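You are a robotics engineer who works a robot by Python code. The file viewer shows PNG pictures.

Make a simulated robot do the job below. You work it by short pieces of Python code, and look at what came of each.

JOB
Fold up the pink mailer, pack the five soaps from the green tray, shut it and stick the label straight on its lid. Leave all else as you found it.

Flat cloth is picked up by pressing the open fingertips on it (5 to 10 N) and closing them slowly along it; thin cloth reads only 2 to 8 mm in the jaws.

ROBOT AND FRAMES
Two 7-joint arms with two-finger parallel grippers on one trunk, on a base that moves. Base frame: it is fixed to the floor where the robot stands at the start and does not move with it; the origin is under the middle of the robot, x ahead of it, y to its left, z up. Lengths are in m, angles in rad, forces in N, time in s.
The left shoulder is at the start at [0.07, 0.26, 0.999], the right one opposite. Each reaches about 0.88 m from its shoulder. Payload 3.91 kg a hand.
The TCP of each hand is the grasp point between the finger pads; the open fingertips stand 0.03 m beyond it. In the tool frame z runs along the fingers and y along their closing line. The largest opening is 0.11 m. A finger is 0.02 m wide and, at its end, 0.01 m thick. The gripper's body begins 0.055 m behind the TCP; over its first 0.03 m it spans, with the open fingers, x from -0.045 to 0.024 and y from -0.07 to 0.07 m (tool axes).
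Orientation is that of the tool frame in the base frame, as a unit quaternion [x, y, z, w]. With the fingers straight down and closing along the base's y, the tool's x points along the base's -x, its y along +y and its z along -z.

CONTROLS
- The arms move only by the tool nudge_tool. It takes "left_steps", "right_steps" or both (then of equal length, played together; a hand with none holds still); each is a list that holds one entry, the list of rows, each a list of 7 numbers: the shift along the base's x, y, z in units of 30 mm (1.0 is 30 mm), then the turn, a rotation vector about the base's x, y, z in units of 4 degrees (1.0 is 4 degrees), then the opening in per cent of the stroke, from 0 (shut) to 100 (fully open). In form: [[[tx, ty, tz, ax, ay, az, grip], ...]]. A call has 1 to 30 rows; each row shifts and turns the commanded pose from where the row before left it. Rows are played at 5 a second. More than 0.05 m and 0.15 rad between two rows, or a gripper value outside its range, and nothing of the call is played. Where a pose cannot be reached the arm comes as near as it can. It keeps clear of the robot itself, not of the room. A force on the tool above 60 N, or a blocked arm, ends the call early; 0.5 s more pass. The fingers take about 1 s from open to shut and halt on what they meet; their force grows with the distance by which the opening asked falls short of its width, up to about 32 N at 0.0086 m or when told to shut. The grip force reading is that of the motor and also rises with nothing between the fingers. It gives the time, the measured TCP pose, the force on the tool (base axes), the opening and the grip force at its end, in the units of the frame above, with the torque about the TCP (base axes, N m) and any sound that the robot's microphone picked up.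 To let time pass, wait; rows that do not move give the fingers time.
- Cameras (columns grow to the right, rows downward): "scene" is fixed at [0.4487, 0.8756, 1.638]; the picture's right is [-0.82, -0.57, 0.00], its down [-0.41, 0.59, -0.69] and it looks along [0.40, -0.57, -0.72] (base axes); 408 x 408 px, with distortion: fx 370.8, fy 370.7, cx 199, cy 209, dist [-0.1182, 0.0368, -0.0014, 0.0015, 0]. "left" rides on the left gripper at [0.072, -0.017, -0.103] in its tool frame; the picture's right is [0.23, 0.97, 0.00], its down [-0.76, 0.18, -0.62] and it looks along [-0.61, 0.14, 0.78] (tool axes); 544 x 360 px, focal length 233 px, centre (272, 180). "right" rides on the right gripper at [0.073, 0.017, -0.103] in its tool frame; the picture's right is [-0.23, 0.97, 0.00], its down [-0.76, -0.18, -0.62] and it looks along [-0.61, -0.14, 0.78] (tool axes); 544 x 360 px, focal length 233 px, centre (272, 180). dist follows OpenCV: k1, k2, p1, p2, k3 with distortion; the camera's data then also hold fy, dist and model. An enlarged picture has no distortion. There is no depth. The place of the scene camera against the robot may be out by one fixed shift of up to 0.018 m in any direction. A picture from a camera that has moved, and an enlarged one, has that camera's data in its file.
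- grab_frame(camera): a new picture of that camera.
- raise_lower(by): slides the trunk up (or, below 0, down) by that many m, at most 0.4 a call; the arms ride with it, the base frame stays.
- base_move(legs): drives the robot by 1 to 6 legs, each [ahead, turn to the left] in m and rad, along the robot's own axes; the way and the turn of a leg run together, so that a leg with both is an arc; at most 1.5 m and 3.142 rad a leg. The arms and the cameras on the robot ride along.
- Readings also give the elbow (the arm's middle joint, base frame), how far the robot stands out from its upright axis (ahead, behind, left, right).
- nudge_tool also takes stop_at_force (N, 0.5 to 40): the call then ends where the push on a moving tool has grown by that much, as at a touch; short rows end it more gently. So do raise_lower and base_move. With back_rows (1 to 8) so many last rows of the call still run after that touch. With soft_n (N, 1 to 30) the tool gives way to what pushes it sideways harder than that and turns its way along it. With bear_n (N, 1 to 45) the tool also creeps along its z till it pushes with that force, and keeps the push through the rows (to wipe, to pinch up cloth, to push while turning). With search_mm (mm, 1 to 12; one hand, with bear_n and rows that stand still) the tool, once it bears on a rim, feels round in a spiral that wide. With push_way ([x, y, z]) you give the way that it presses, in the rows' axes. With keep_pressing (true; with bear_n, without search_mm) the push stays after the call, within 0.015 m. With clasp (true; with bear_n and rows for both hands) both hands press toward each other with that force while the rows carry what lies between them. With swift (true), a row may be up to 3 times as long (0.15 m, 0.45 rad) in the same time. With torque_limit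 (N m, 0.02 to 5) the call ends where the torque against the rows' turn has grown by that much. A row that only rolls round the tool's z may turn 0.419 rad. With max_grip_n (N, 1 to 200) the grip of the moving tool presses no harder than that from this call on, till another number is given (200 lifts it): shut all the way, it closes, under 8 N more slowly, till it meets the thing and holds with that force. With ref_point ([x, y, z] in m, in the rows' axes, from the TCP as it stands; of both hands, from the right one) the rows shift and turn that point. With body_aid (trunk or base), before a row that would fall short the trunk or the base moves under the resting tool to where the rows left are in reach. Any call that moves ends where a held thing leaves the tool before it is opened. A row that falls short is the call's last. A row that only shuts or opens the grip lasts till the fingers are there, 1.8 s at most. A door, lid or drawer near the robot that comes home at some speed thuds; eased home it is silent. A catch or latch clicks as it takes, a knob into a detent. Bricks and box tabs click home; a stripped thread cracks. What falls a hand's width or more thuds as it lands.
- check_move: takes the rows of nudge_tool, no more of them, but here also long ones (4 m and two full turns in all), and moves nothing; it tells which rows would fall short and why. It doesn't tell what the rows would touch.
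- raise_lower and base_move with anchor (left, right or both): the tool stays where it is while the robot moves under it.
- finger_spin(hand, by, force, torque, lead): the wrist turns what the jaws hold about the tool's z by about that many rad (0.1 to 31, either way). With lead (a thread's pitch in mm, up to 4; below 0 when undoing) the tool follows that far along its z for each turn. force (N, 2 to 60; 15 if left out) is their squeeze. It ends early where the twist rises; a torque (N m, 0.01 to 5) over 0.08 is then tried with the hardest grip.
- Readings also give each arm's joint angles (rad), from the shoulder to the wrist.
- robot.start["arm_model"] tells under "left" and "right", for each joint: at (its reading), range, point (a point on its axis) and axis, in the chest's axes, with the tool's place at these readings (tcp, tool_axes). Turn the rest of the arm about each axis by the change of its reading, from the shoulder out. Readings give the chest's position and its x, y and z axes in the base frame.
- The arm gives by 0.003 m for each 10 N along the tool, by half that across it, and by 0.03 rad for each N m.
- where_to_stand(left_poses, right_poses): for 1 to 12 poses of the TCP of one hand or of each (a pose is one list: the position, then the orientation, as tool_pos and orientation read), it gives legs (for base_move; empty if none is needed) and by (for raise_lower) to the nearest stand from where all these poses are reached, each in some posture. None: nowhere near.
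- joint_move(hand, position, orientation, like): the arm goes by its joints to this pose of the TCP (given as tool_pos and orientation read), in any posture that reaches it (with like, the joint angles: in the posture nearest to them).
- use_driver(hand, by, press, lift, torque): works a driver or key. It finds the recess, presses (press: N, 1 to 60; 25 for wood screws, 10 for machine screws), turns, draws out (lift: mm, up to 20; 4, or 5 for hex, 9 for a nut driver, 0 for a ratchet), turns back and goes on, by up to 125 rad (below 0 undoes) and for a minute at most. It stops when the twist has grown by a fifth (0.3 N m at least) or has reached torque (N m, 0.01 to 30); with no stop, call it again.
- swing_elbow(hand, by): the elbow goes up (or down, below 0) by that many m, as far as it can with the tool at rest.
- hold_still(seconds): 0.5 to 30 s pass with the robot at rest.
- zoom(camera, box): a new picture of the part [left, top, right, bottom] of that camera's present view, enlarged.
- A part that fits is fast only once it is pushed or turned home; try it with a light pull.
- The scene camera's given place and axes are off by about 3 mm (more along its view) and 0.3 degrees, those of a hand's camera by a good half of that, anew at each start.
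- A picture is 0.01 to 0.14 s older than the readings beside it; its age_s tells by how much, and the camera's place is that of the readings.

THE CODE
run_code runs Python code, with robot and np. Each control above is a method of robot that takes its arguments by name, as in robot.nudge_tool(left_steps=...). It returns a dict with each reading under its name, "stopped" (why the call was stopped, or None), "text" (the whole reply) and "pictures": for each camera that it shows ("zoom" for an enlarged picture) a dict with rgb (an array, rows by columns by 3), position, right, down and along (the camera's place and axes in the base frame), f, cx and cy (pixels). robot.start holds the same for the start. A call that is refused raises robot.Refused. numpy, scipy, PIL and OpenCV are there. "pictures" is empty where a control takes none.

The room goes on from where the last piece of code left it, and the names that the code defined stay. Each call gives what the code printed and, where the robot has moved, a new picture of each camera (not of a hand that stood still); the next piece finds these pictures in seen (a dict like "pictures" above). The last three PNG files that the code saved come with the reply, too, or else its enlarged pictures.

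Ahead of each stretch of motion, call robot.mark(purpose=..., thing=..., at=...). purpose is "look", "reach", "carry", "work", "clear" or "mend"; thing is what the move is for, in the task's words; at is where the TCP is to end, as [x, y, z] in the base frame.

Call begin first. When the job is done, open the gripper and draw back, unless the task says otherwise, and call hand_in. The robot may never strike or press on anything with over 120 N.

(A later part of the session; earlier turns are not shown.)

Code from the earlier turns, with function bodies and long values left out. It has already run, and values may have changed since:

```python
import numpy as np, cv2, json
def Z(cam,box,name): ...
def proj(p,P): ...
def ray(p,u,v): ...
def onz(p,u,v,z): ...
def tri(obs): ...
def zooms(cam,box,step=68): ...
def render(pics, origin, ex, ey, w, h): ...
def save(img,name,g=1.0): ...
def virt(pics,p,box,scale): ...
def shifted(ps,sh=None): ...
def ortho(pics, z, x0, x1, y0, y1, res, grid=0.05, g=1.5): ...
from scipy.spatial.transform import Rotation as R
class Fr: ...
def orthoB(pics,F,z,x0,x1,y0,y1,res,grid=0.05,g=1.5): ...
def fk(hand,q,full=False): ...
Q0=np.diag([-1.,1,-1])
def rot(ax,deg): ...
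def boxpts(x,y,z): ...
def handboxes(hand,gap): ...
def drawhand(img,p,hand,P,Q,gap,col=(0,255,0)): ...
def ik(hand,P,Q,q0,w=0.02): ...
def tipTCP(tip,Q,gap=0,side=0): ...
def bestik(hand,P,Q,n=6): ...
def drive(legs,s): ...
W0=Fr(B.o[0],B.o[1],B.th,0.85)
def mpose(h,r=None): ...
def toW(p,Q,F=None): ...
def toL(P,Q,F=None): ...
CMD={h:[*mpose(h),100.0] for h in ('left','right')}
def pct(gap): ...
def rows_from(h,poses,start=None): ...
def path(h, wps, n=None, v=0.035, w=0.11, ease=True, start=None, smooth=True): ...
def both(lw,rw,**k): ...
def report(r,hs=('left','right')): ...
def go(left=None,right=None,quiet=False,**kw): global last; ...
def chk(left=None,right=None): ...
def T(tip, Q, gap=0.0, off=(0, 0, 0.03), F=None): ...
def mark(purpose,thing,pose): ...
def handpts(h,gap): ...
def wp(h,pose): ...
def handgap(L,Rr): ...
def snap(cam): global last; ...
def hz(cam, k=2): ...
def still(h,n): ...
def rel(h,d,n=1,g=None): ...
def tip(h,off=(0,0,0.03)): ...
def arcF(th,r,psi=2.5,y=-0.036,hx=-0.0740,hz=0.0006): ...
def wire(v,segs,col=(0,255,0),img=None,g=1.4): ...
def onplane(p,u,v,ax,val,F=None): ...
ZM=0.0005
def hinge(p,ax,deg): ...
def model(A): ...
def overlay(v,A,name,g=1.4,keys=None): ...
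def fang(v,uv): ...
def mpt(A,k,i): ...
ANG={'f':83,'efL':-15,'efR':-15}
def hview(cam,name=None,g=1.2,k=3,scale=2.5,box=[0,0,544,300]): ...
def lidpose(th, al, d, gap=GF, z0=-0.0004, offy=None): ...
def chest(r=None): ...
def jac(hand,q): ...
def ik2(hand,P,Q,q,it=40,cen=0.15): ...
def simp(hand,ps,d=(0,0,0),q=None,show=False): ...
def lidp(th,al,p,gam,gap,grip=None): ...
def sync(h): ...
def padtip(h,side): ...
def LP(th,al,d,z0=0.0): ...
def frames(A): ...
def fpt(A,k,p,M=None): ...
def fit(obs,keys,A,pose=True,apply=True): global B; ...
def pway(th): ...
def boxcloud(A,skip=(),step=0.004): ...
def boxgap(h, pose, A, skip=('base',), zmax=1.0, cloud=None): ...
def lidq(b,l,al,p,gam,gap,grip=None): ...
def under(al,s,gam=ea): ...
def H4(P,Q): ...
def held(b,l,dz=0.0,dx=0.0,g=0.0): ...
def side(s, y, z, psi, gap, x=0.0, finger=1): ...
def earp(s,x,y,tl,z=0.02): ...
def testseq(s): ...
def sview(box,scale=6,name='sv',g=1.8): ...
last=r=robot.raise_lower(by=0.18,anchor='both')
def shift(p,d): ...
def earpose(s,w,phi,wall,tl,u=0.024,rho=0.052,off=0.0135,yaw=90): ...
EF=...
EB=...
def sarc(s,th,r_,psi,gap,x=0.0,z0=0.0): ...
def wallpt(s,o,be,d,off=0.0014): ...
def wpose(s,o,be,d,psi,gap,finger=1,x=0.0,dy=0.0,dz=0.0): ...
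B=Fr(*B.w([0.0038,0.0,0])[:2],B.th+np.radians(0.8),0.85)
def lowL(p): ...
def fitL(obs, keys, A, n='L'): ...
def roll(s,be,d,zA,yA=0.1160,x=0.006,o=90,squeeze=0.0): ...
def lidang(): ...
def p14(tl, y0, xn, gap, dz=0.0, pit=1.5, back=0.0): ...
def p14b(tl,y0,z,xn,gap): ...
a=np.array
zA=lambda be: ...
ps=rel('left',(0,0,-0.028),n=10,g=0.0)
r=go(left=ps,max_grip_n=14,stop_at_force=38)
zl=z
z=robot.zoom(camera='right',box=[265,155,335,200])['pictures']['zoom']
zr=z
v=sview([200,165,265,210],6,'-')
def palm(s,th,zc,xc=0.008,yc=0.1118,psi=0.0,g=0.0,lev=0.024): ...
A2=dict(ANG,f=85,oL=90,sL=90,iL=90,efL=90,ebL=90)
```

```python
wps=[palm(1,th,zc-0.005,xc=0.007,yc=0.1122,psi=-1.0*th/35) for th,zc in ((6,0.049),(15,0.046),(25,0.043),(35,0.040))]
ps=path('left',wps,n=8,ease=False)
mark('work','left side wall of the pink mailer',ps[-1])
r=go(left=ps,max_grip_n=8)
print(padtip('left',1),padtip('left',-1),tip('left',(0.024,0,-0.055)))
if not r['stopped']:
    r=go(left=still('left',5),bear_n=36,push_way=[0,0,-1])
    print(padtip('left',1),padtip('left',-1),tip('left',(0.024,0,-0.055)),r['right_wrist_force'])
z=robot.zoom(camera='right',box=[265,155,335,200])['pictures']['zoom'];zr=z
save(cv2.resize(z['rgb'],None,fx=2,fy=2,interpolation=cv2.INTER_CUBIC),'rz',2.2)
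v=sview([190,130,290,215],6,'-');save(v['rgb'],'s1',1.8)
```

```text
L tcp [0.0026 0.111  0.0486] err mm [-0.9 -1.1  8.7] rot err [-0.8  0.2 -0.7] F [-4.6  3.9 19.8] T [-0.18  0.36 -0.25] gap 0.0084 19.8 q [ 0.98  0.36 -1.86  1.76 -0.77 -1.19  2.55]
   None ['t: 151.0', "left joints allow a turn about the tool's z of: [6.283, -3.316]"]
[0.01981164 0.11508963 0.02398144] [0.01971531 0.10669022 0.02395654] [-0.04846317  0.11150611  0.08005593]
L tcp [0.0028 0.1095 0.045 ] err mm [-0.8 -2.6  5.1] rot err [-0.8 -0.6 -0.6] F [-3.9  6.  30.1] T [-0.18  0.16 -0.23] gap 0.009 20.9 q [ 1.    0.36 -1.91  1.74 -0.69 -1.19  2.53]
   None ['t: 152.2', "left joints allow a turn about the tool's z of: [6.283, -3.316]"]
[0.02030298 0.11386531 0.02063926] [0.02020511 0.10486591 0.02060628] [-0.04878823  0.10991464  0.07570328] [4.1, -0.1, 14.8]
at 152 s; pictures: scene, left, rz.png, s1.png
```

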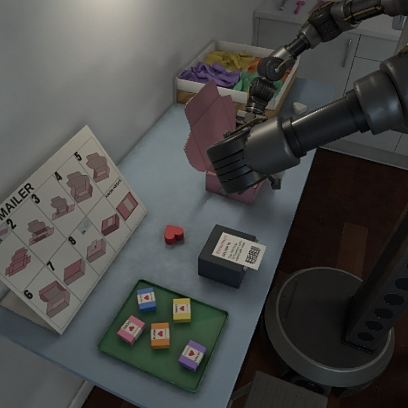

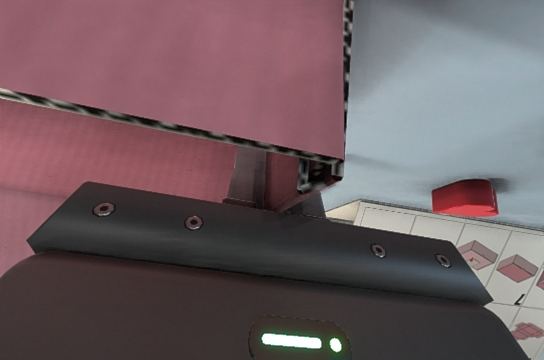

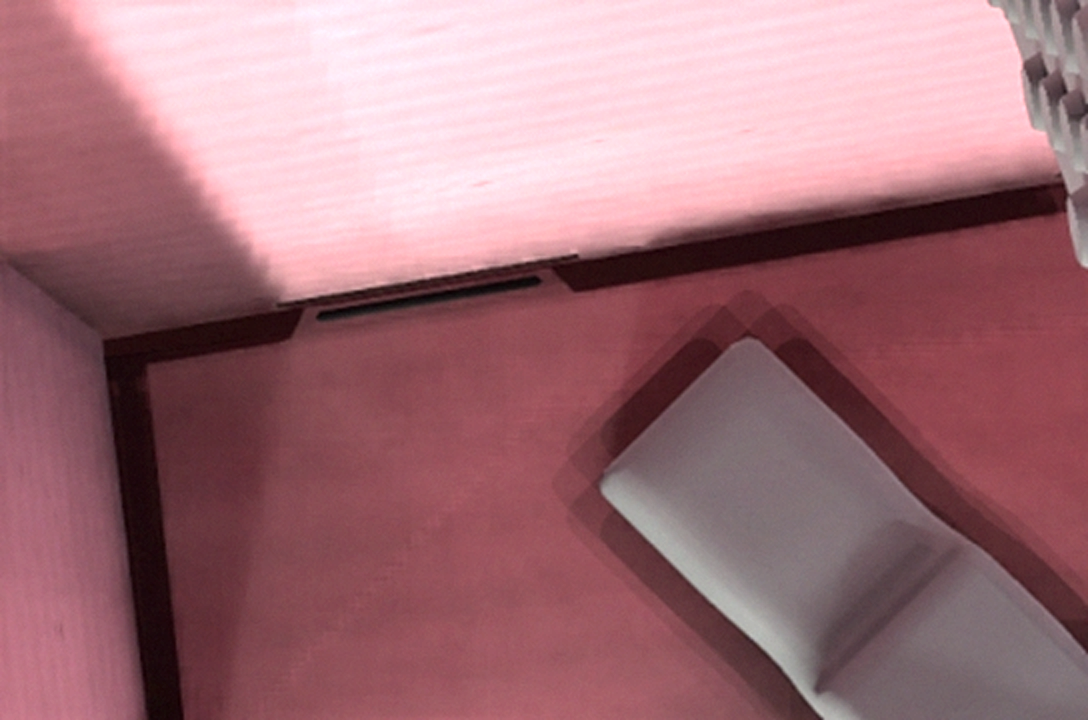

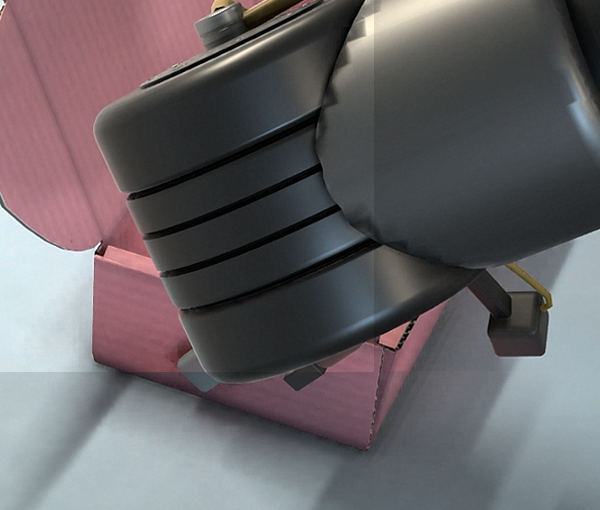

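```python
z=robot.zoom(camera='left',box=[240,130,380,230])['pictures']['zoom'];zl=z
save(cv2.resize(z['rgb'],None,fx=2.2,fy=2.2,interpolation=cv2.INTER_CUBIC),'lz',2.4)
print(B.l(z['position']),z['f'],z['cx'],z['cy'])
print(r['text'])
```

```text
[-0.11484695  0.09463877  0.0859    ] 840.3 135.2 180.0
t: 152.2
left_tool_pos: [0.8307, 0.1614, 0.895]
left_orientation: [-0.078, 0.949, 0.027, 0.305]
left_wrist_force: [-4.9, 5.2, 30.1]
left_mean force: [-4.93, 4.97, 29.24]
left_wrist_torque: [-0.21, 0.13, -0.23]
left_finger_gap: 0.009
left_gripper_force: 20.9
left_joint angles: [1.0, 0.358, -1.908, 1.745, -0.693, -1.19, 2.527]
left_elbow: [0.6931, 0.3949, 1.2046]
right_tool_pos: [0.9125, -0.0695, 0.8805]
right_orientation: [0.711, -0.586, -0.294, -0.253]
right_wrist_force: [4.1, -0.1, 14.8]
right_mean force: [4.72, -0.74, 13.13]
right_still pressing with: 14
right_wrist_torque: [0.07, 0.54, -0.04]
right_finger_gap: 0.0672
right_gripper_force: 0.7
right_joint angles: [0.967, 0.559, -1.751, 1.279, -0.443, 0.297, 0.649]
right_elbow: [0.8227, -0.397, 1.2164]
left joints allow a turn about the tool's z of: [6.283, -3.316]
trunk travel left (down, up): [-0.921, 0.019]
robot x, y, heading: [0.3991, -0.0379, 0.197]
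stands out: [0.552, 0.284, 0.436, 0.511]
chest position: [0.3956, -0.0384, 1.412]
chest axes: [[0.9807, 0.1954, 0.0034], [-0.1954, 0.9807, -0.0003], [-0.0034, -0.0003, 1.0]]
at 152 s; pictures: lz.png
```

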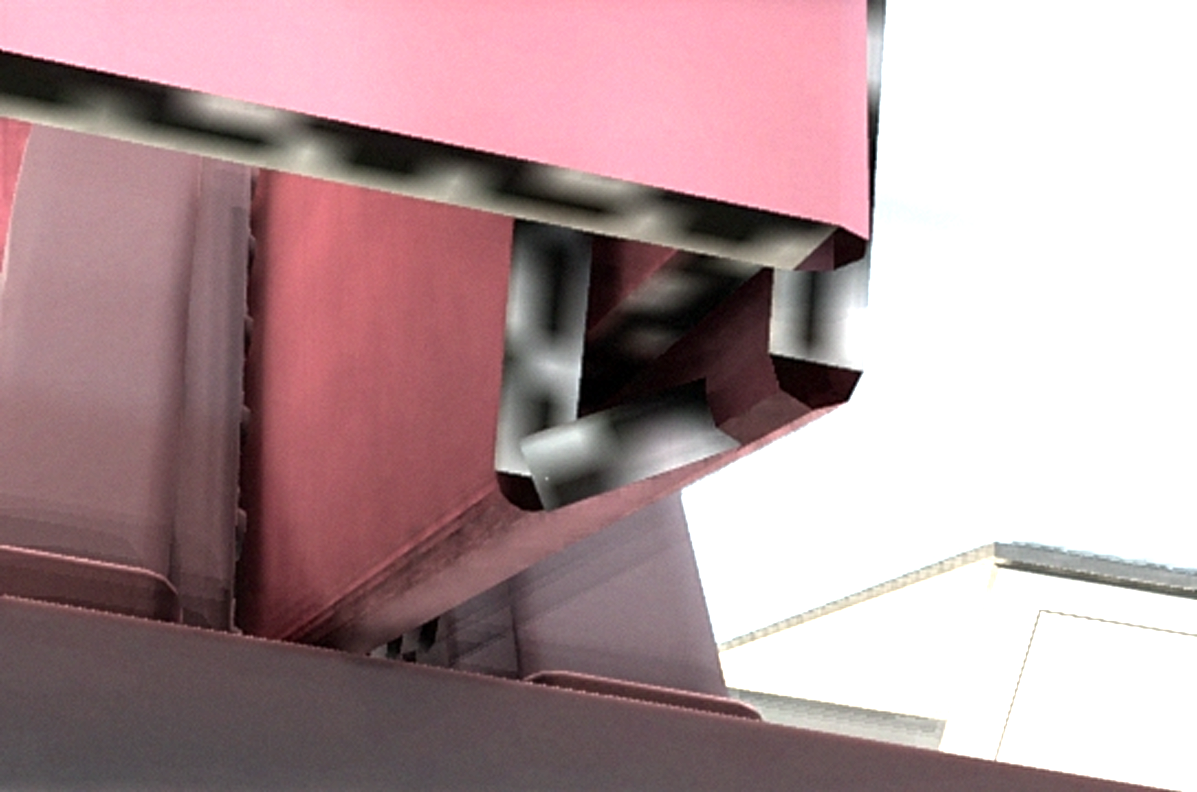

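```python
ps=rel('left',(0,0.001,-0.007),n=4,g=0.0);ps+=[ps[-1]]*2
mark('work','left side wall of the pink mailer',ps[-1])
r=go(left=ps)
print(padtip('left',1),padtip('left',-1),tip('left',(0.024,0,-0.055)),r['right_wrist_force'])
z=robot.zoom(camera='right',box=[265,155,335,200])['pictures']['zoom'];zr=z
save(cv2.resize(z['rgb'],None,fx=2,fy=2,interpolation=cv2.INTER_CUBIC),'rz',2.2)
z=robot.zoom(camera='left',box=[240,130,380,230])['pictures']['zoom'];zl=z
save(cv2.resize(z['rgb'],None,fx=2.2,fy=2.2,interpolation=cv2.INTER_CUBIC),'lz',2.4)
```

```text
L tcp [0.0039 0.1103 0.0411] err mm [ 1.2 -0.2  3.1] rot err [-0.8 -0.3 -0.4] F [-6.3  6.9 43.1] T [-0.11  0.48 -0.22] gap 0.009 20.8 q [ 0.99  0.36 -1.9   1.73 -0.69 -1.18  2.52]
   None ['t: 153.5', "left joints allow a turn about the tool's z of: [6.283, -3.316]"]
[0.02128956 0.11472562 0.01662479] [0.02122569 0.10572589 0.01659799] [-0.04743231  0.11054793  0.07213245] [6.6, 0.0, 13.7]
at 154 s; pictures: scene, left, rz.png, lz.png
```

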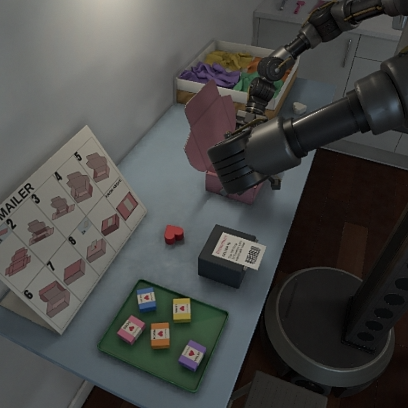

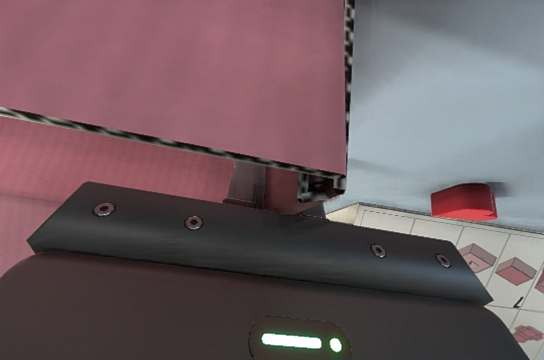

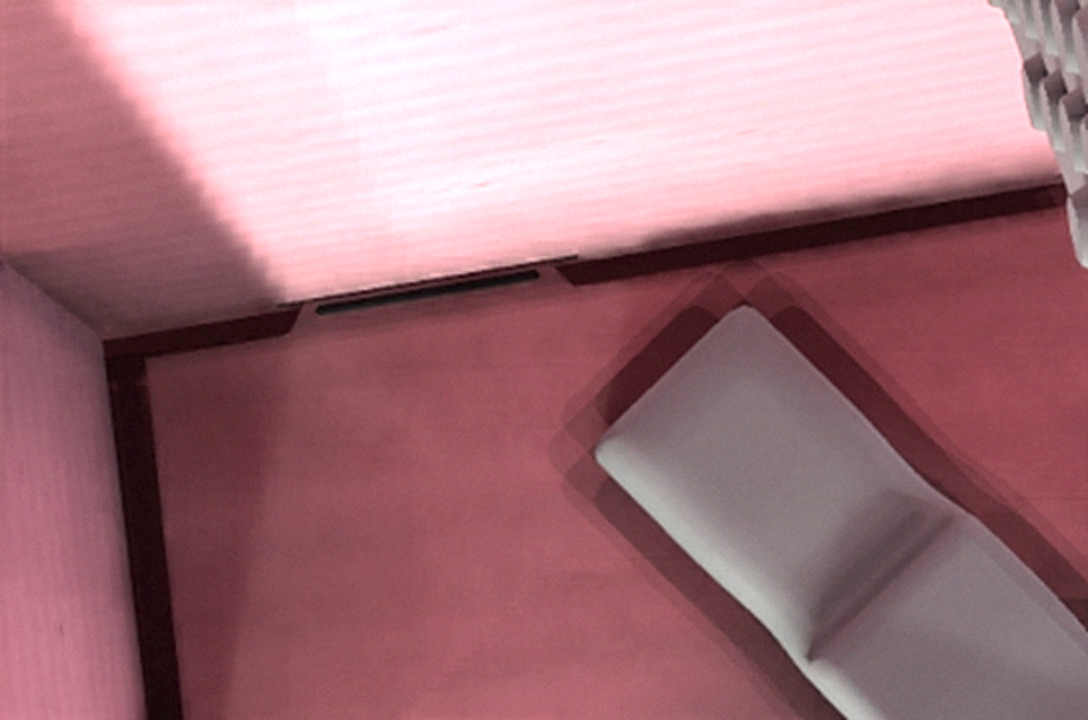

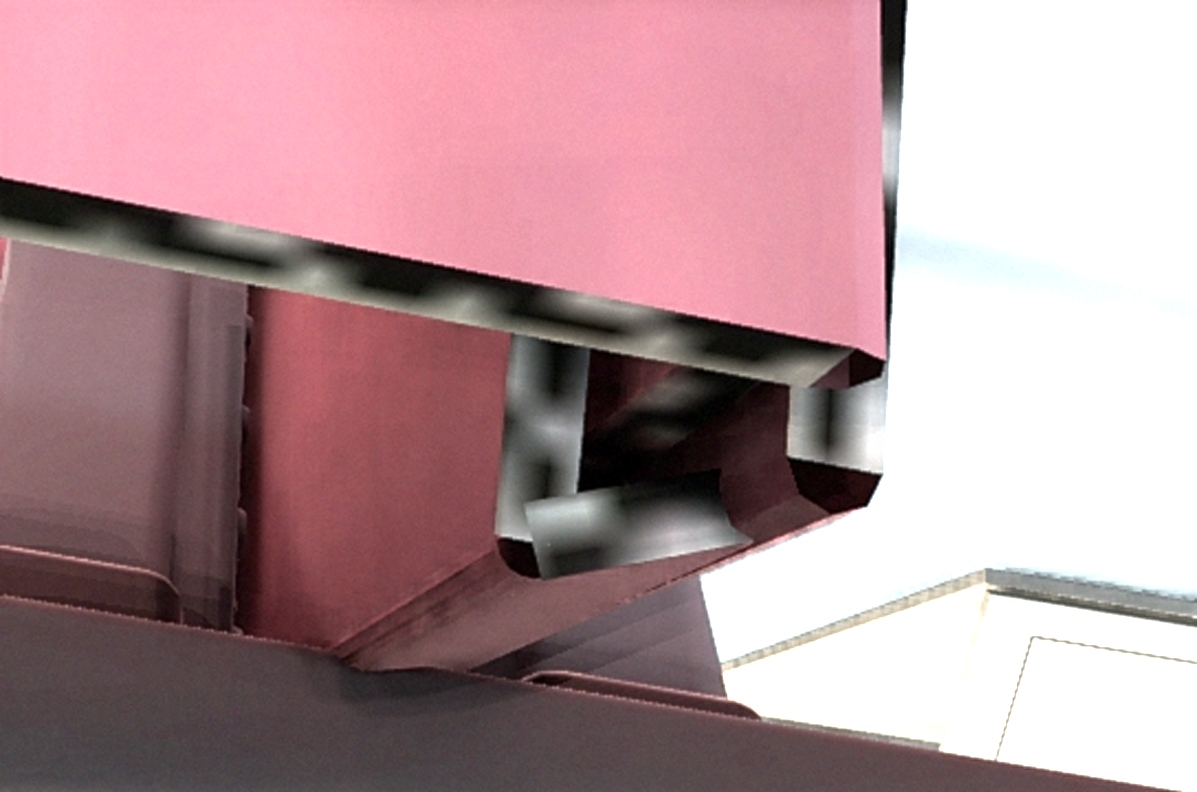

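```python
ps=rel('left',(0,0,0),n=4,g=pct(0.0078))
mark('work','left side wall of the pink mailer',ps[-1])
r=go(left=ps,max_grip_n=200)
print(padtip('left',1),padtip('left',-1),tip('left',(0.024,0,-0.055)),r['right_wrist_force'])
def tabs():
    z=robot.zoom(camera='right',box=[265,155,335,200])['pictures']['zoom']
    save(cv2.resize(z['rgb'],None,fx=2,fy=2,interpolation=cv2.INTER_CUBIC),'rz',2.2)
    z=robot.zoom(camera='left',box=[240,130,380,230])['pictures']['zoom']
    save(cv2.resize(z['rgb'],None,fx=2.2,fy=2.2,interpolation=cv2.INTER_CUBIC),'lz',2.4)
tabs()
```

```text
L tcp [0.0051 0.1116 0.04  ] err mm [2.3 1.1 2. ] rot err [-1.   0.2 -0.8] F [-2.2  0.5  0.3] T [-0.04  0.03 -0.08] gap 0.0089 20.8 q [ 0.99  0.36 -1.9   1.74 -0.69 -1.18  2.51]
   None ['t: 156.2', "left joints allow a turn about the tool's z of: [6.283, -3.316]"]
[0.02225976 0.11578921 0.01536327] [0.02213015 0.10689015 0.01536544] [-0.04601202  0.11234672  0.07146957] [2.0, -2.6, 15.5]
at 156 s; pictures: scene, rz.png, lz.png
```

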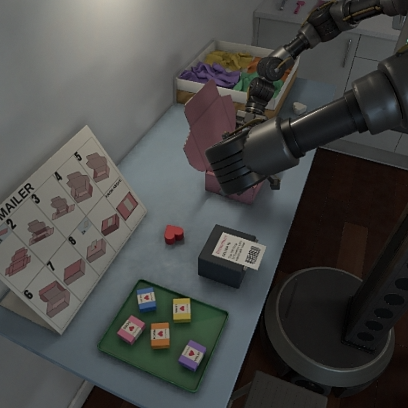

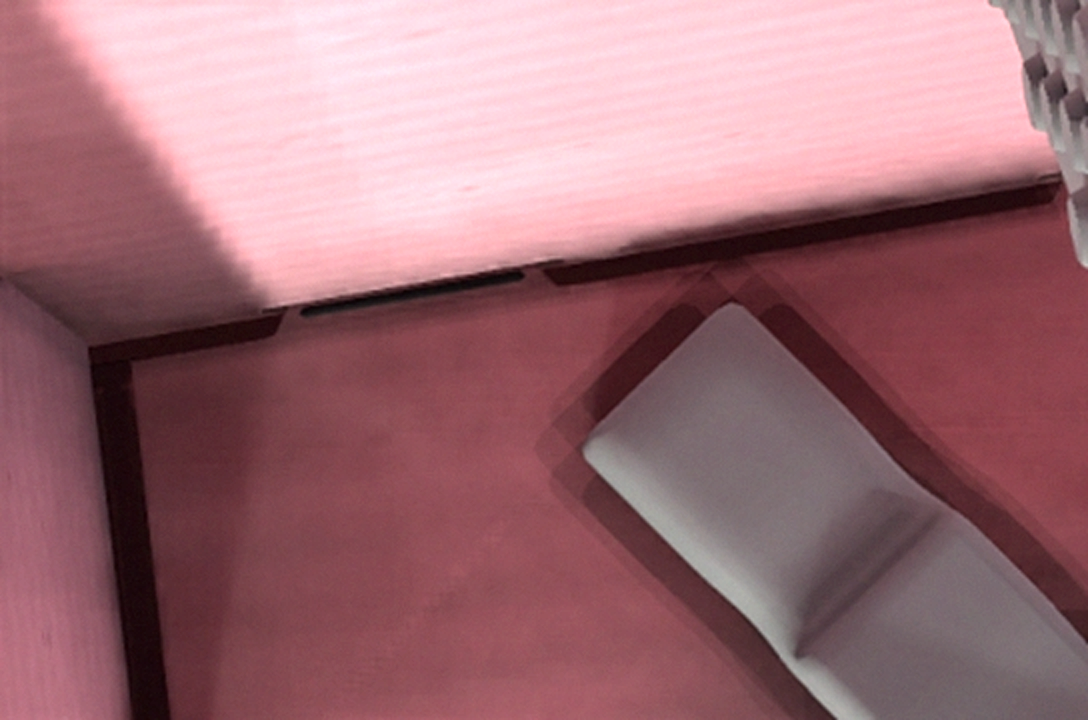

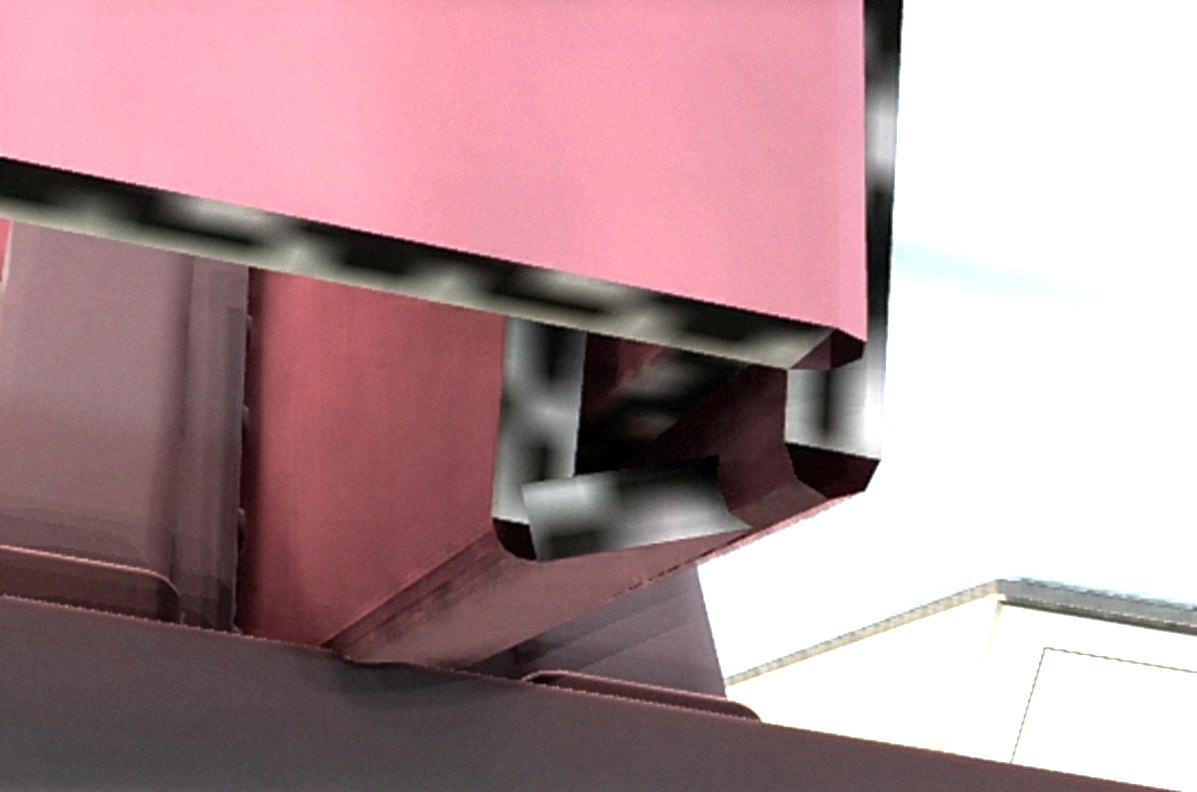

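```python
g=CMD['left'][2];sync('left')
ps=rel('left',(0,0,-0.016),n=7);ps+=[ps[-1]]*2
mark('work','left side wall of the pink mailer',ps[-1])
r=go(left=ps)
print(padtip('left',1),padtip('left',-1),tip('left',(0.024,0,-0.055)),r['right_wrist_force'])
tabs()
```

```text
L tcp [0.0071 0.1106 0.0363] err mm [ 2.1 -1.  12.3] rot err [-0.7  3.4  0.3] F [-1.7  1.4 10.4] T [ 0.07  0.94 -0.28] gap 0.0098 8.2 q [ 0.96  0.38 -1.81  1.72 -0.76 -1.11  2.5 ]
   stopped in row 7 (left hand): the force on the tool passed its limit at 62 N (the readings are from after the stop); the commanded pose is now the measured one ['t: 157.9', "left joints allow a turn about the tool's z of: [6.109, -3.316]", 'heard: click, click', 'stops so far: 1, the hardest at 62 N', 'stopped in row 7 (left hand): the force on the tool passed its limit at 62 N (the readings are from after the stop); the commanded pose is now the measured one']
[0.02280246 0.11502484 0.01062466] [0.02271141 0.10522617 0.01075792] [-0.04198621  0.11154394  0.0707522 ] [0.2, -2.2, 5.8]
at 158 s; hardest force stop 62 N; pictures: scene, right, left, rz.png, lz.png
```

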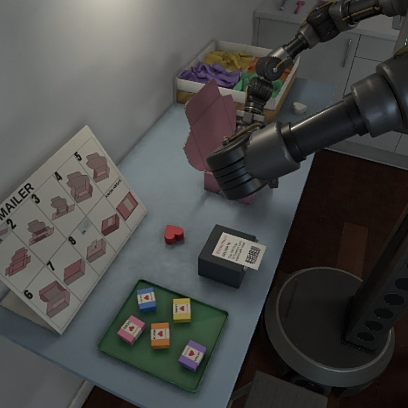

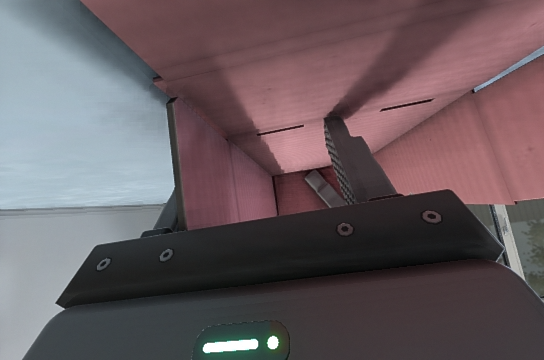

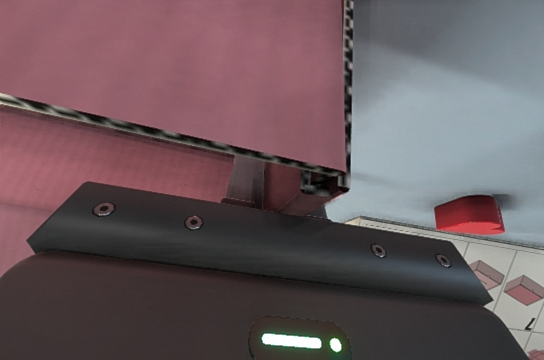

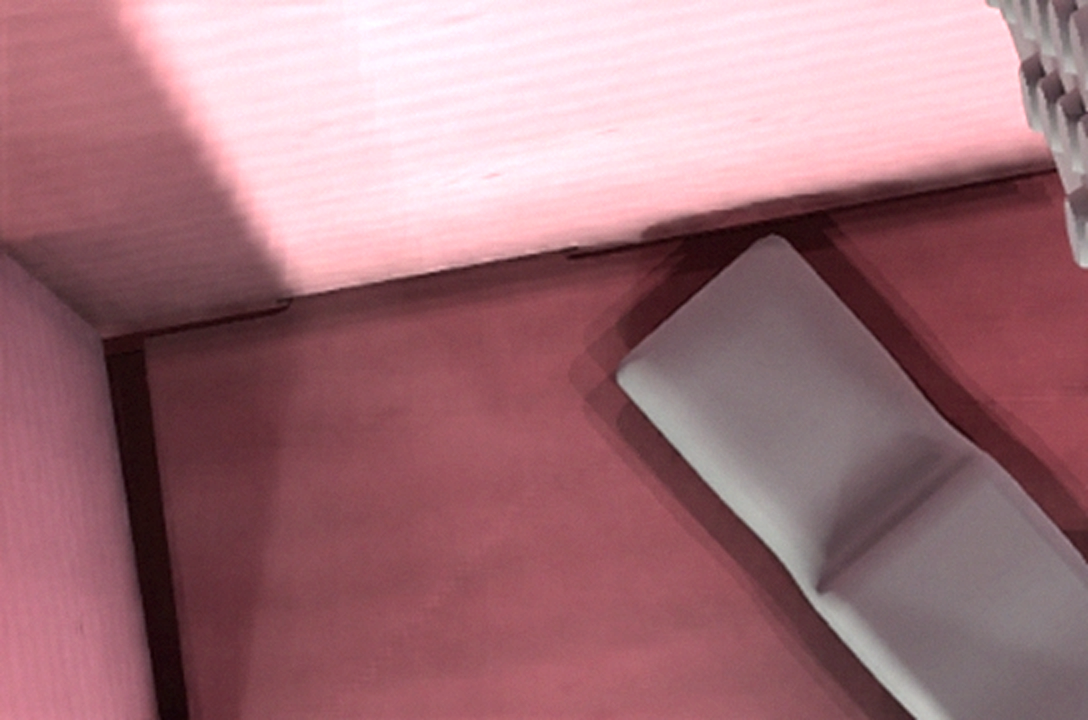

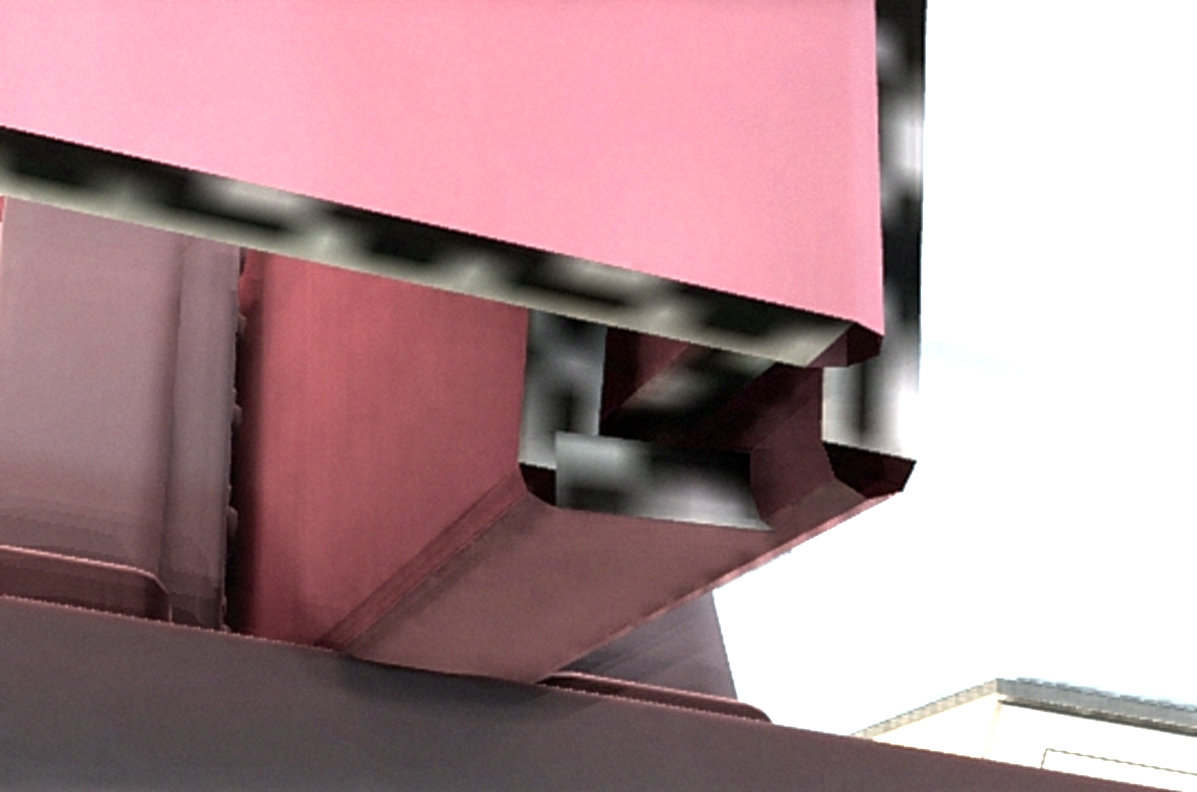

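```python
print(EF);print(EB)
v=sview([140,60,320,250],5,'-');save(v['rgb'],'s1',1.8);vr=hview('right','r1')
ANG.update(oL=90,sL=88,iL=92,efL=90,ebL=90,f=87,b=88)
for h in ('left','right'): print(h,B.l(CMD[h][0]),B.l(mpose(h)[0]),R.from_matrix(mpose(h)[1]@CMD[h][1].T).as_rotvec(degrees=True),CMD[h][2])
print(last['text'])
```

```text
[(-12, 80, 20, 0.022, 0.022), (10, 86, 20, 0.022, 0.0135), (35, 88, 20, 0.022, 0.0135), (60, 85, 20, 0.022, 0.0135), (85, 80, 20, 0.022, 0.0125), (110, 78, 20, 0.022, 0.0135), (135, 75, 20, 0.022, 0.0135)]
[(-1, 66, 35, 0.03, 0.032), (12, 78, 35, 0.028, 0.0135), (35, 82, 33, 0.028, 0.0135), (60, 78, 30, 0.026, 0.0135), (85, 72, 27, 0.022, 0.0125), (110, 68, 24, 0.022, 0.0135), (136, 66, 22, 0.022, 0.0135)]
left [0.00713802 0.11061891 0.0363    ] [0.00713802 0.11061891 0.0363    ] [0. 0. 0.] 7.090909090909091
right [ 0.04636457 -0.13190139  0.0301    ] [ 0.04928315 -0.13262378  0.0308    ] [ 0.60206762  1.53553446 -0.36637629] 61.36363636363637
t: 157.9
left_tool_pos: [0.8348, 0.1633, 0.8863]
left_orientation: [-0.082, 0.959, 0.016, 0.27]
left_wrist_force: [-1.9, 1.1, 10.4]
left_wrist_torque: [-0.1, 0.94, -0.28]
left_finger_gap: 0.0098
left_gripper_force: 8.2
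left_joint angles: [0.963, 0.377, -1.813, 1.719, -0.761, -1.112, 2.505]
left_elbow: [0.6831, 0.3979, 1.1991]
right_tool_pos: [0.9189, -0.0688, 0.8808]
right_orientation: [0.708, -0.589, -0.299, -0.25]
right_wrist_force: [0.2, -2.2, 5.8]
right_wrist_torque: [0.01, 0.18, 0.02]
right_finger_gap: 0.0672
right_gripper_force: 0.0
right_joint angles: [0.974, 0.557, -1.745, 1.274, -0.456, 0.307, 0.658]
right_elbow: [0.8259, -0.3968, 1.2178]
left joints allow a turn about the tool's z of: [6.109, -3.316]
trunk travel left (down, up): [-0.923, 0.017]
robot x, y, heading: [0.3991, -0.0378, 0.195]
stands out: [0.558, 0.284, 0.44, 0.51]
chest position: [0.4005, -0.0381, 1.4121]
chest axes: [[0.9809, 0.1945, -0.0003], [-0.1945, 0.9809, 0.0001], [0.0003, 0.0, 1.0]]
heard: click, click
stops so far: 1, the hardest at 62 N
stopped in row 7 (left hand): the force on the tool passed its limit at 62 N (the readings are from after the stop); the commanded pose is now the measured one
at 158 s; pictures: s1.png, r1.png
```

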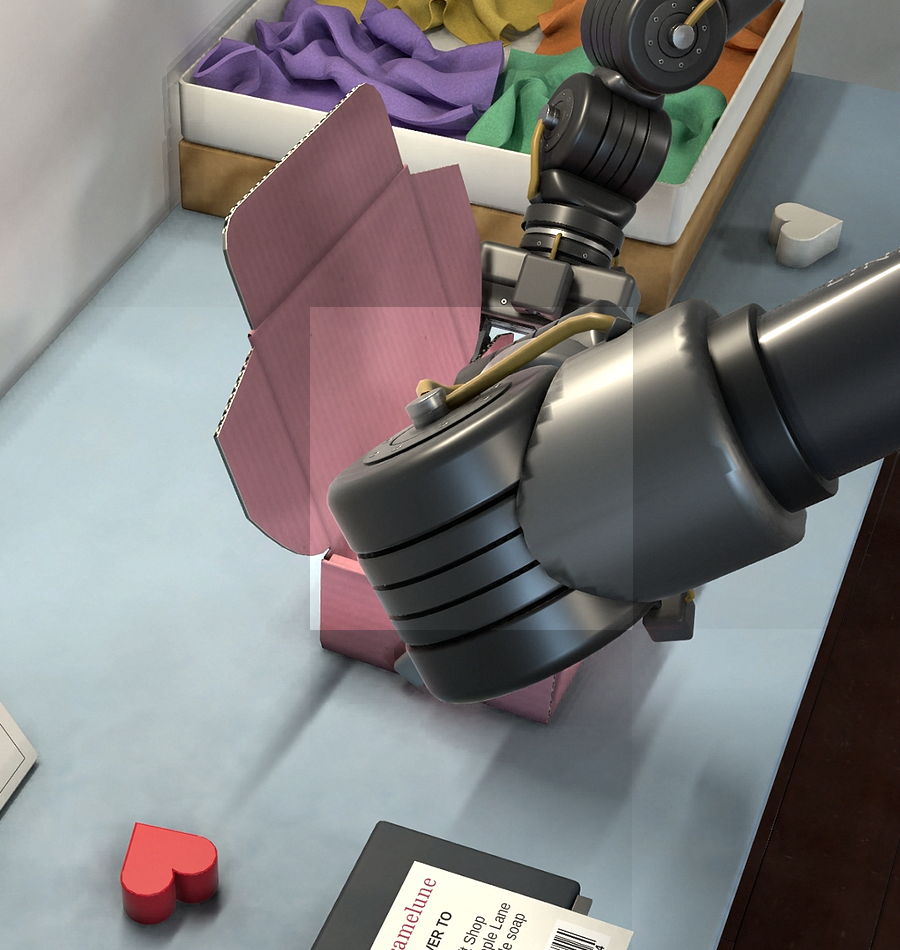

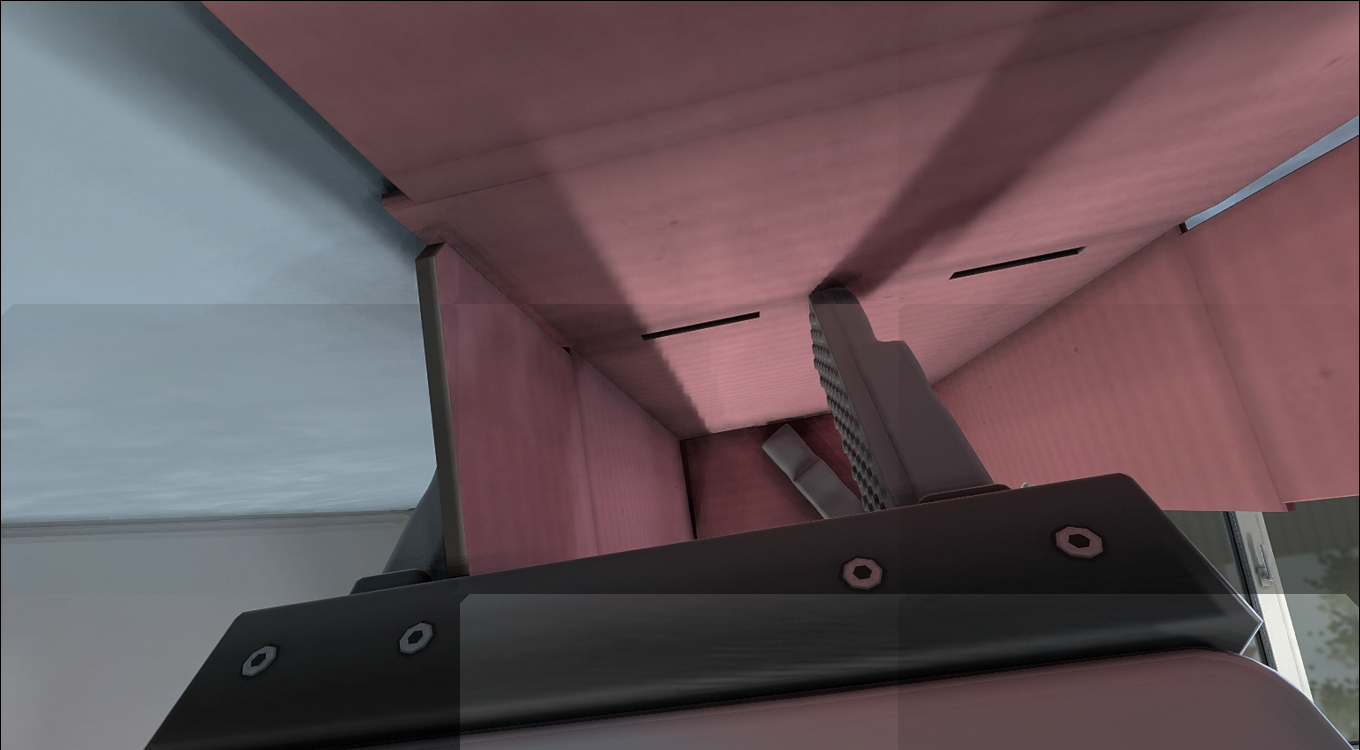

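```python
sync('right')
obs=[(vr,a([642,338.]),'base',(0.0543,-0.1087,0.0035)),(vr,a([760,314]),'base',(0.0237,-0.1087,0.0035)),(vr,a([951,276.]),'base',(-0.0237,-0.1087,0.0035)),(vr,a([1085,249.]),'base',(-0.0543,-0.1087,0.0035)),(vr,a([680,440.]),'base',(0.0735,0.108,0.004)),
 (v,a([406,166.]),'l',(0.287,-0.104)),(v,a([250,334.]),'l',(0.287,0.104)),(v,a([457,164.]),'dR',(0.259,-0.163)),(v,a([216,435.]),'dL',(0.259,0.163)),(v,a([513,335.]),'ebR',(0.1255,-0.181)),(v,a([321,648.]),'base',(0.075,0.116,0.001)),(v,a([547,722.]),'base',(-0.075,0.116,0.001)),(v,a([321,560.]),'oL',(0.075,0.184,0.0005)),
 (vr,a([428,260.]),'ebR',(0.081,-0.181,0.002)),(vr,a([1286,503.]),'f',(-0.143,-0.112)),(vr,a([597,550.]),'b',(0.131,-0.112,0.003))]
A=fit(obs,['b','l','ebR','f'],ANG,pose=True,apply=True)
print(W0.l(B.o),np.degrees(B.th-W0.th));print(padtip('right',1),padtip('right',-1),padtip('left',1),padtip('left',-1))
overlay(vr,ANG,'o2');overlay(v,ANG,'o1')
```

```text
pose [ 4.76 -0.43 -1.7 ] {'b': np.float64(88.6), 'l': np.float64(-19.3), 'ebR': np.float64(1.7), 'f': np.float64(84.3)} res mm [ 0.3 -0.6  0.  -0.3  0.1 -0.3 -0.7 -0.  -1.8  0.1 -0.6 -0.6  0.1  1.1
  0.2 -0.1  0.5  1.4 -1.2 -1.4 -0.4 -1.1  0.3  1.1  0.8  0.5  1.  -3.2
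 -0.1 -0.7  0.5  1. ]
[ 0.02739807 -0.00877349  0.        ] -3.2868099682318643
[ 0.01412553 -0.11049426  0.00985354] [ 0.08128208 -0.10808086  0.00997301] [0.01460362 0.11594151 0.01062466] [0.01480411 0.10614446 0.01075792]
at 158 s; pictures: o2.png, o1.png
```

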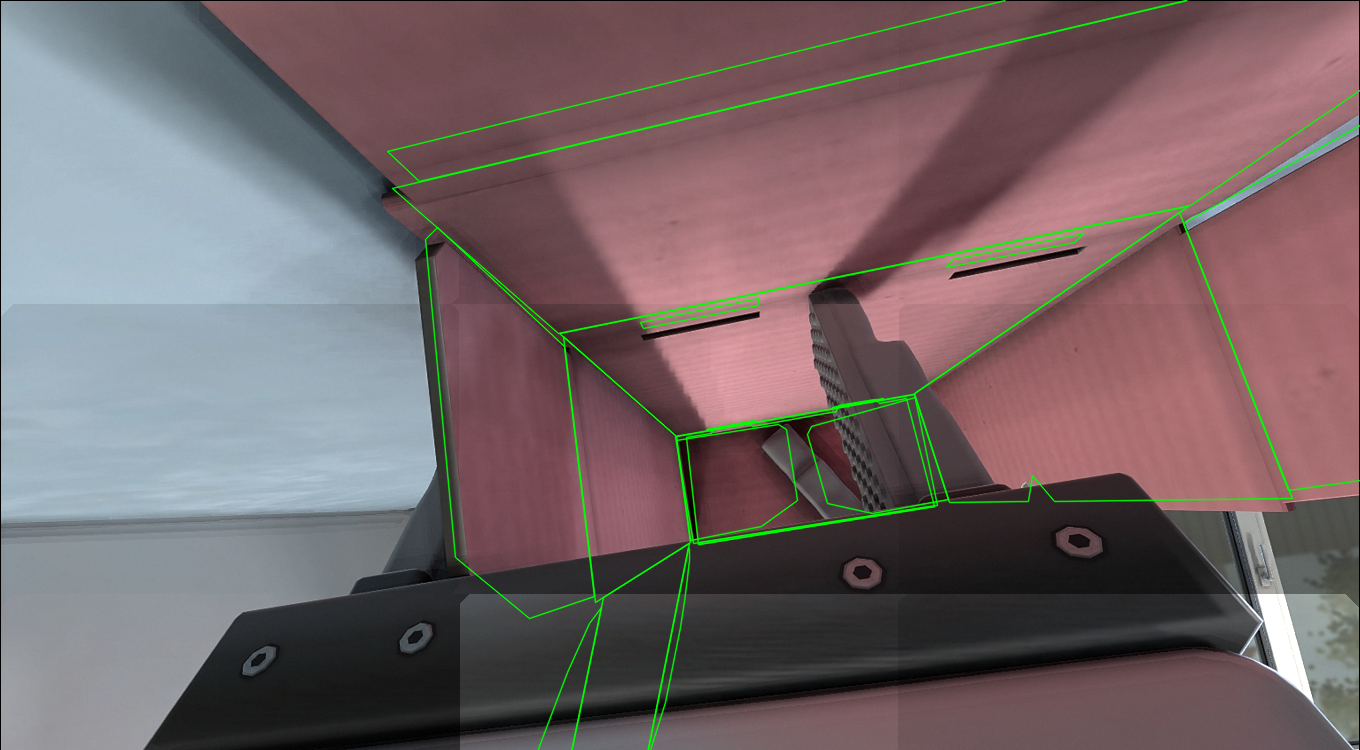

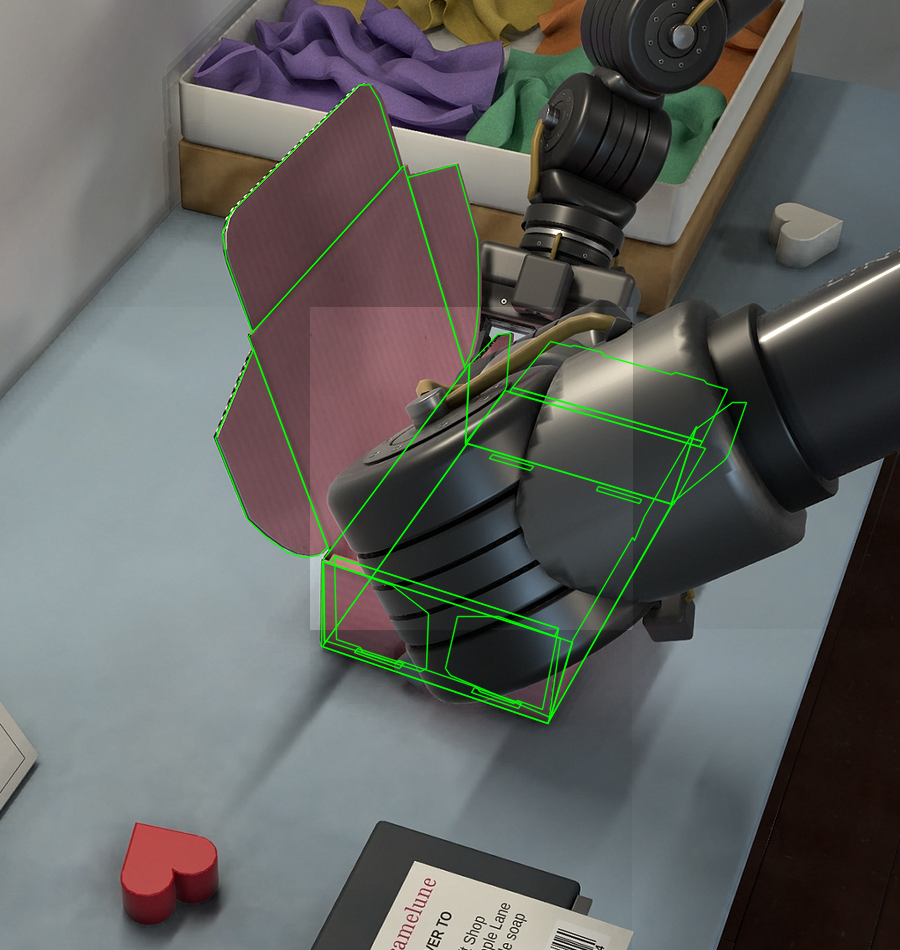

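```python
def fpts(gap,f):
    # surface points of one finger (f=+1/-1: side in tool y), tool frame
    g=gap/2;out=[]
    for z in np.arange(0.03,-0.056,-0.003):
        t,wd=(0.010,0.010) if z>0.008 else (0.014,0.011)
        for x in (-wd,0,wd):
            for y in (g,g+t): out.append((x,f*y,z))
    return np.array(out)
def touch(k,A,pl,sg,Q,gap,f,th=0.0011):
    # finger f's tip centre goes over the flat-blank point pl of panel k, on face sg (+1 inner face, -1 outer), and just touches
    M=frames(A)[k];n=sg*M[:3,2];c=(M@np.r_[pl[0],pl[1],ZM,1])[:3]
    off=np.array([0,f*(gap/2+0.005),0.03]) if f else np.array([0,0,0.03])
    pts=fpts(gap,f) if f else np.vstack([fpts(gap,1),fpts(gap,-1)])
    X=c+(pts-off)@Q.T
    Lc=(np.c_[X,np.ones(len(X))]@np.linalg.inv(M).T)[:,:3]
    poly=(np.c_[model(A)[k],np.ones(len(model(A)[k]))]@np.linalg.inv(M).T)[:,:2].astype(np.float32)*1000
    ins=np.array([cv2.pointPolygonTest(poly,(float(p[0]*1000),float(p[1]*1000)),False)>=0 for p in Lc])
    d=(sg*(Lc[ins,2]-ZM)).min()
    return T(c+n*(th-d),Q,gap,off)
def QR(tl): return rot('x',tl)@rot('z',90)@Q0
def earR(w,phi,tl,gap,rho=0.048,u=0.020,back=0.0):
    A=dict(ANG);A['e'+w+'R']=phi;sx=1 if w=='b' else -1
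    p=touch('e'+w+'R',A,(sx*(0.0745+u),-(0.112+rho)),-1,QR(tl),gap,-sx,th=0.0011+back)
    return p,A
SK=('base','oR','sR','iR')
LB=[(2,32,0.062,0.042,0.003),(25,28,0.055,0.046,0),(50,25,0.048,0.048,0),(75,22,0.044,0.048,0),(100,20,0.044,0.048,0),(120,18,0.044,0.048,0),(138,16,0.044,0.048,0),(154,15,0.044,0.048,0)]
PB=[]
for phi,tl,gap,rho,bk in LB:
    p,A=earR('b',phi,tl,gap,rho,back=bk);PB.append(p)
    print(phi,B.l(p[0]+p[1]@[0,-(gap/2+.005),.03]).round(3),boxgap('right',p,A,skip=SK+('ebR',)),boxgap('right',p,A,skip=SK),round(handgap(tuple(CMD['left']),p),3))
print(np.degrees(np.arctan2(*(B.R.T@mpose('left')[1][:,1])[[0,1]])),(B.R.T@mpose('left')[1]).round(3))
```

```text
2 [ 0.083 -0.154  0.02 ] (16, 9) (4, 5) 0.218
25 [ 0.064 -0.158  0.021] (23, 8) (2, 4) 0.219
50 [ 0.046 -0.152  0.021] (26, 8) (2, 4) 0.211
75 [ 0.032 -0.135  0.022] (33, 8) (2, 4) 0.192
100 [ 0.026 -0.115  0.022] (36, 8) (2, 4) 0.167
120 [ 0.028 -0.098  0.022] (33, 8) (1, 4) 0.147
138 [ 0.035 -0.084  0.022] (26, 8) (1, 4) 0.129
154 [ 0.045 -0.073  0.021] (18, 8) (1, 5) 0.117
-1.1723864218479685 [[-0.853 -0.02   0.521]
 [-0.025  1.    -0.001]
 [-0.521 -0.014 -0.854]]
at 158 s; pictures: none, as the robot has not moved
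```

```python
ANG['efR']=-13
def cl(x,y,z,tl,gap=0.0): return T([x,y,z],QR(tl),gap)
LF=[(-13,20,0.0,0.050,0.005),(10,20,0,0.050,0),(35,20,0,0.050,0),(60,20,0,0.050,0),(85,20,0,0.050,0),(110,19,0,0.050,0),(132,17,0,0.050,0),(154,15,0,0.050,0)]
PF=[]
ANG['ebR']=92
for phi,tl,gap,rho,bk in LF:
    p,A=earR('f',phi,tl,gap,rho,back=bk);PF.append(p)
    print(phi,B.l(p[0]+p[1]@[0,0,.03]).round(3),boxgap('right',p,A,skip=SK+('efR',)),boxgap('right',p,A,skip=SK),round(handgap(tuple(CMD['left']),p),3))
ANG['ebR']=2
P,Q,g=CMD['right']
w0=(P+np.array([0,0,0.009])-Q[:,2]*0.006+B.R@[0.002,0,0],Q,g)
tr=[cl(-0.008,-0.082,0.022,16,0.025),cl(-0.02,-0.125,0.022,18,0.0),cl(-0.06,-0.192,0.022,20),cl(-0.095,-0.202,0.022,20),cl(-0.116,-0.185,0.022,20)]
ps1=path('right',[w0]+PB,v=0.02,w=0.09)
ps2=path('right',tr+PF,v=0.026,w=0.09,start=ps1[-1])
print(len(ps1),len(ps2),simp('right',ps1+ps2)[:2])
for p in ps1[:5]: print(B.l(p[0]).round(3),boxgap('right',p,ANG,skip=SK+('ebR',)),boxgap('right',p,ANG,skip=SK))
for p in ps2[:12]: print(B.l(p[0]).round(3),boxgap('right',p,dict(ANG,ebR=92),skip=SK+('ebR',)),boxgap('right',p,dict(ANG,ebR=92),skip=SK))
chk(right=ps1+ps2)
```

```text
-13 [-0.1   -0.157  0.018] (38, 4) (-7, 5) 0.208
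10 [-0.072 -0.163  0.02 ] (41, 0) (-5, 4) 0.214
35 [-0.052 -0.159  0.022] (41, 0) (-5, 5) 0.21
60 [-0.034 -0.147  0.024] (42, 4) (-1, 4) 0.199
85 [-0.023 -0.127  0.025] (21, 4) (0, 4) 0.179
110 [-0.021 -0.106  0.025] (14, 5) (2, 0) 0.156
132 [-0.027 -0.087  0.025] (20, 5) (2, 0) 0.133
154 [-0.041 -0.071  0.023] (23, 1) (1, 0) 0.114
12 18 (np.float64(0.0), np.float64(0.423))
[ 0.05  -0.133  0.041] (6, 9) (6, 9)
[ 0.05  -0.142  0.045] (8, 4) (8, 4)
[ 0.049 -0.157  0.045] (12, 9) (6, 4)
[ 0.047 -0.168  0.046] (15, 9) (5, 5)
[ 0.034 -0.172  0.047] (22, 8) (-2, 5)
[ 0.003 -0.084  0.051] (31, 8) (11, 5)
[-0.011 -0.097  0.051] (40, 8) (0, 5)
[-0.017 -0.123  0.051] (41, 8) (6, 5)
[-0.025 -0.147  0.05 ] (44, 8) (28, 4)
[-0.036 -0.171  0.05 ] (39, 1) (39, 1)
[-0.05  -0.192  0.05 ] (30, 1) (30, 1)
[-0.066 -0.206  0.05 ] (18, 0) (18, 0)
[-0.091 -0.213  0.05 ] (14, 0) (14, 0)
[-0.114 -0.2    0.05 ] (10, 5) (10, 5)
[-0.109 -0.177  0.048] (0, 5) (0, 5)
[-0.093 -0.168  0.046] (-5, 4) (-5, 4)
[-0.067 -0.173  0.049] (9, 1) (9, 1)
every row is in reach
at 158 s; pictures: scene
```

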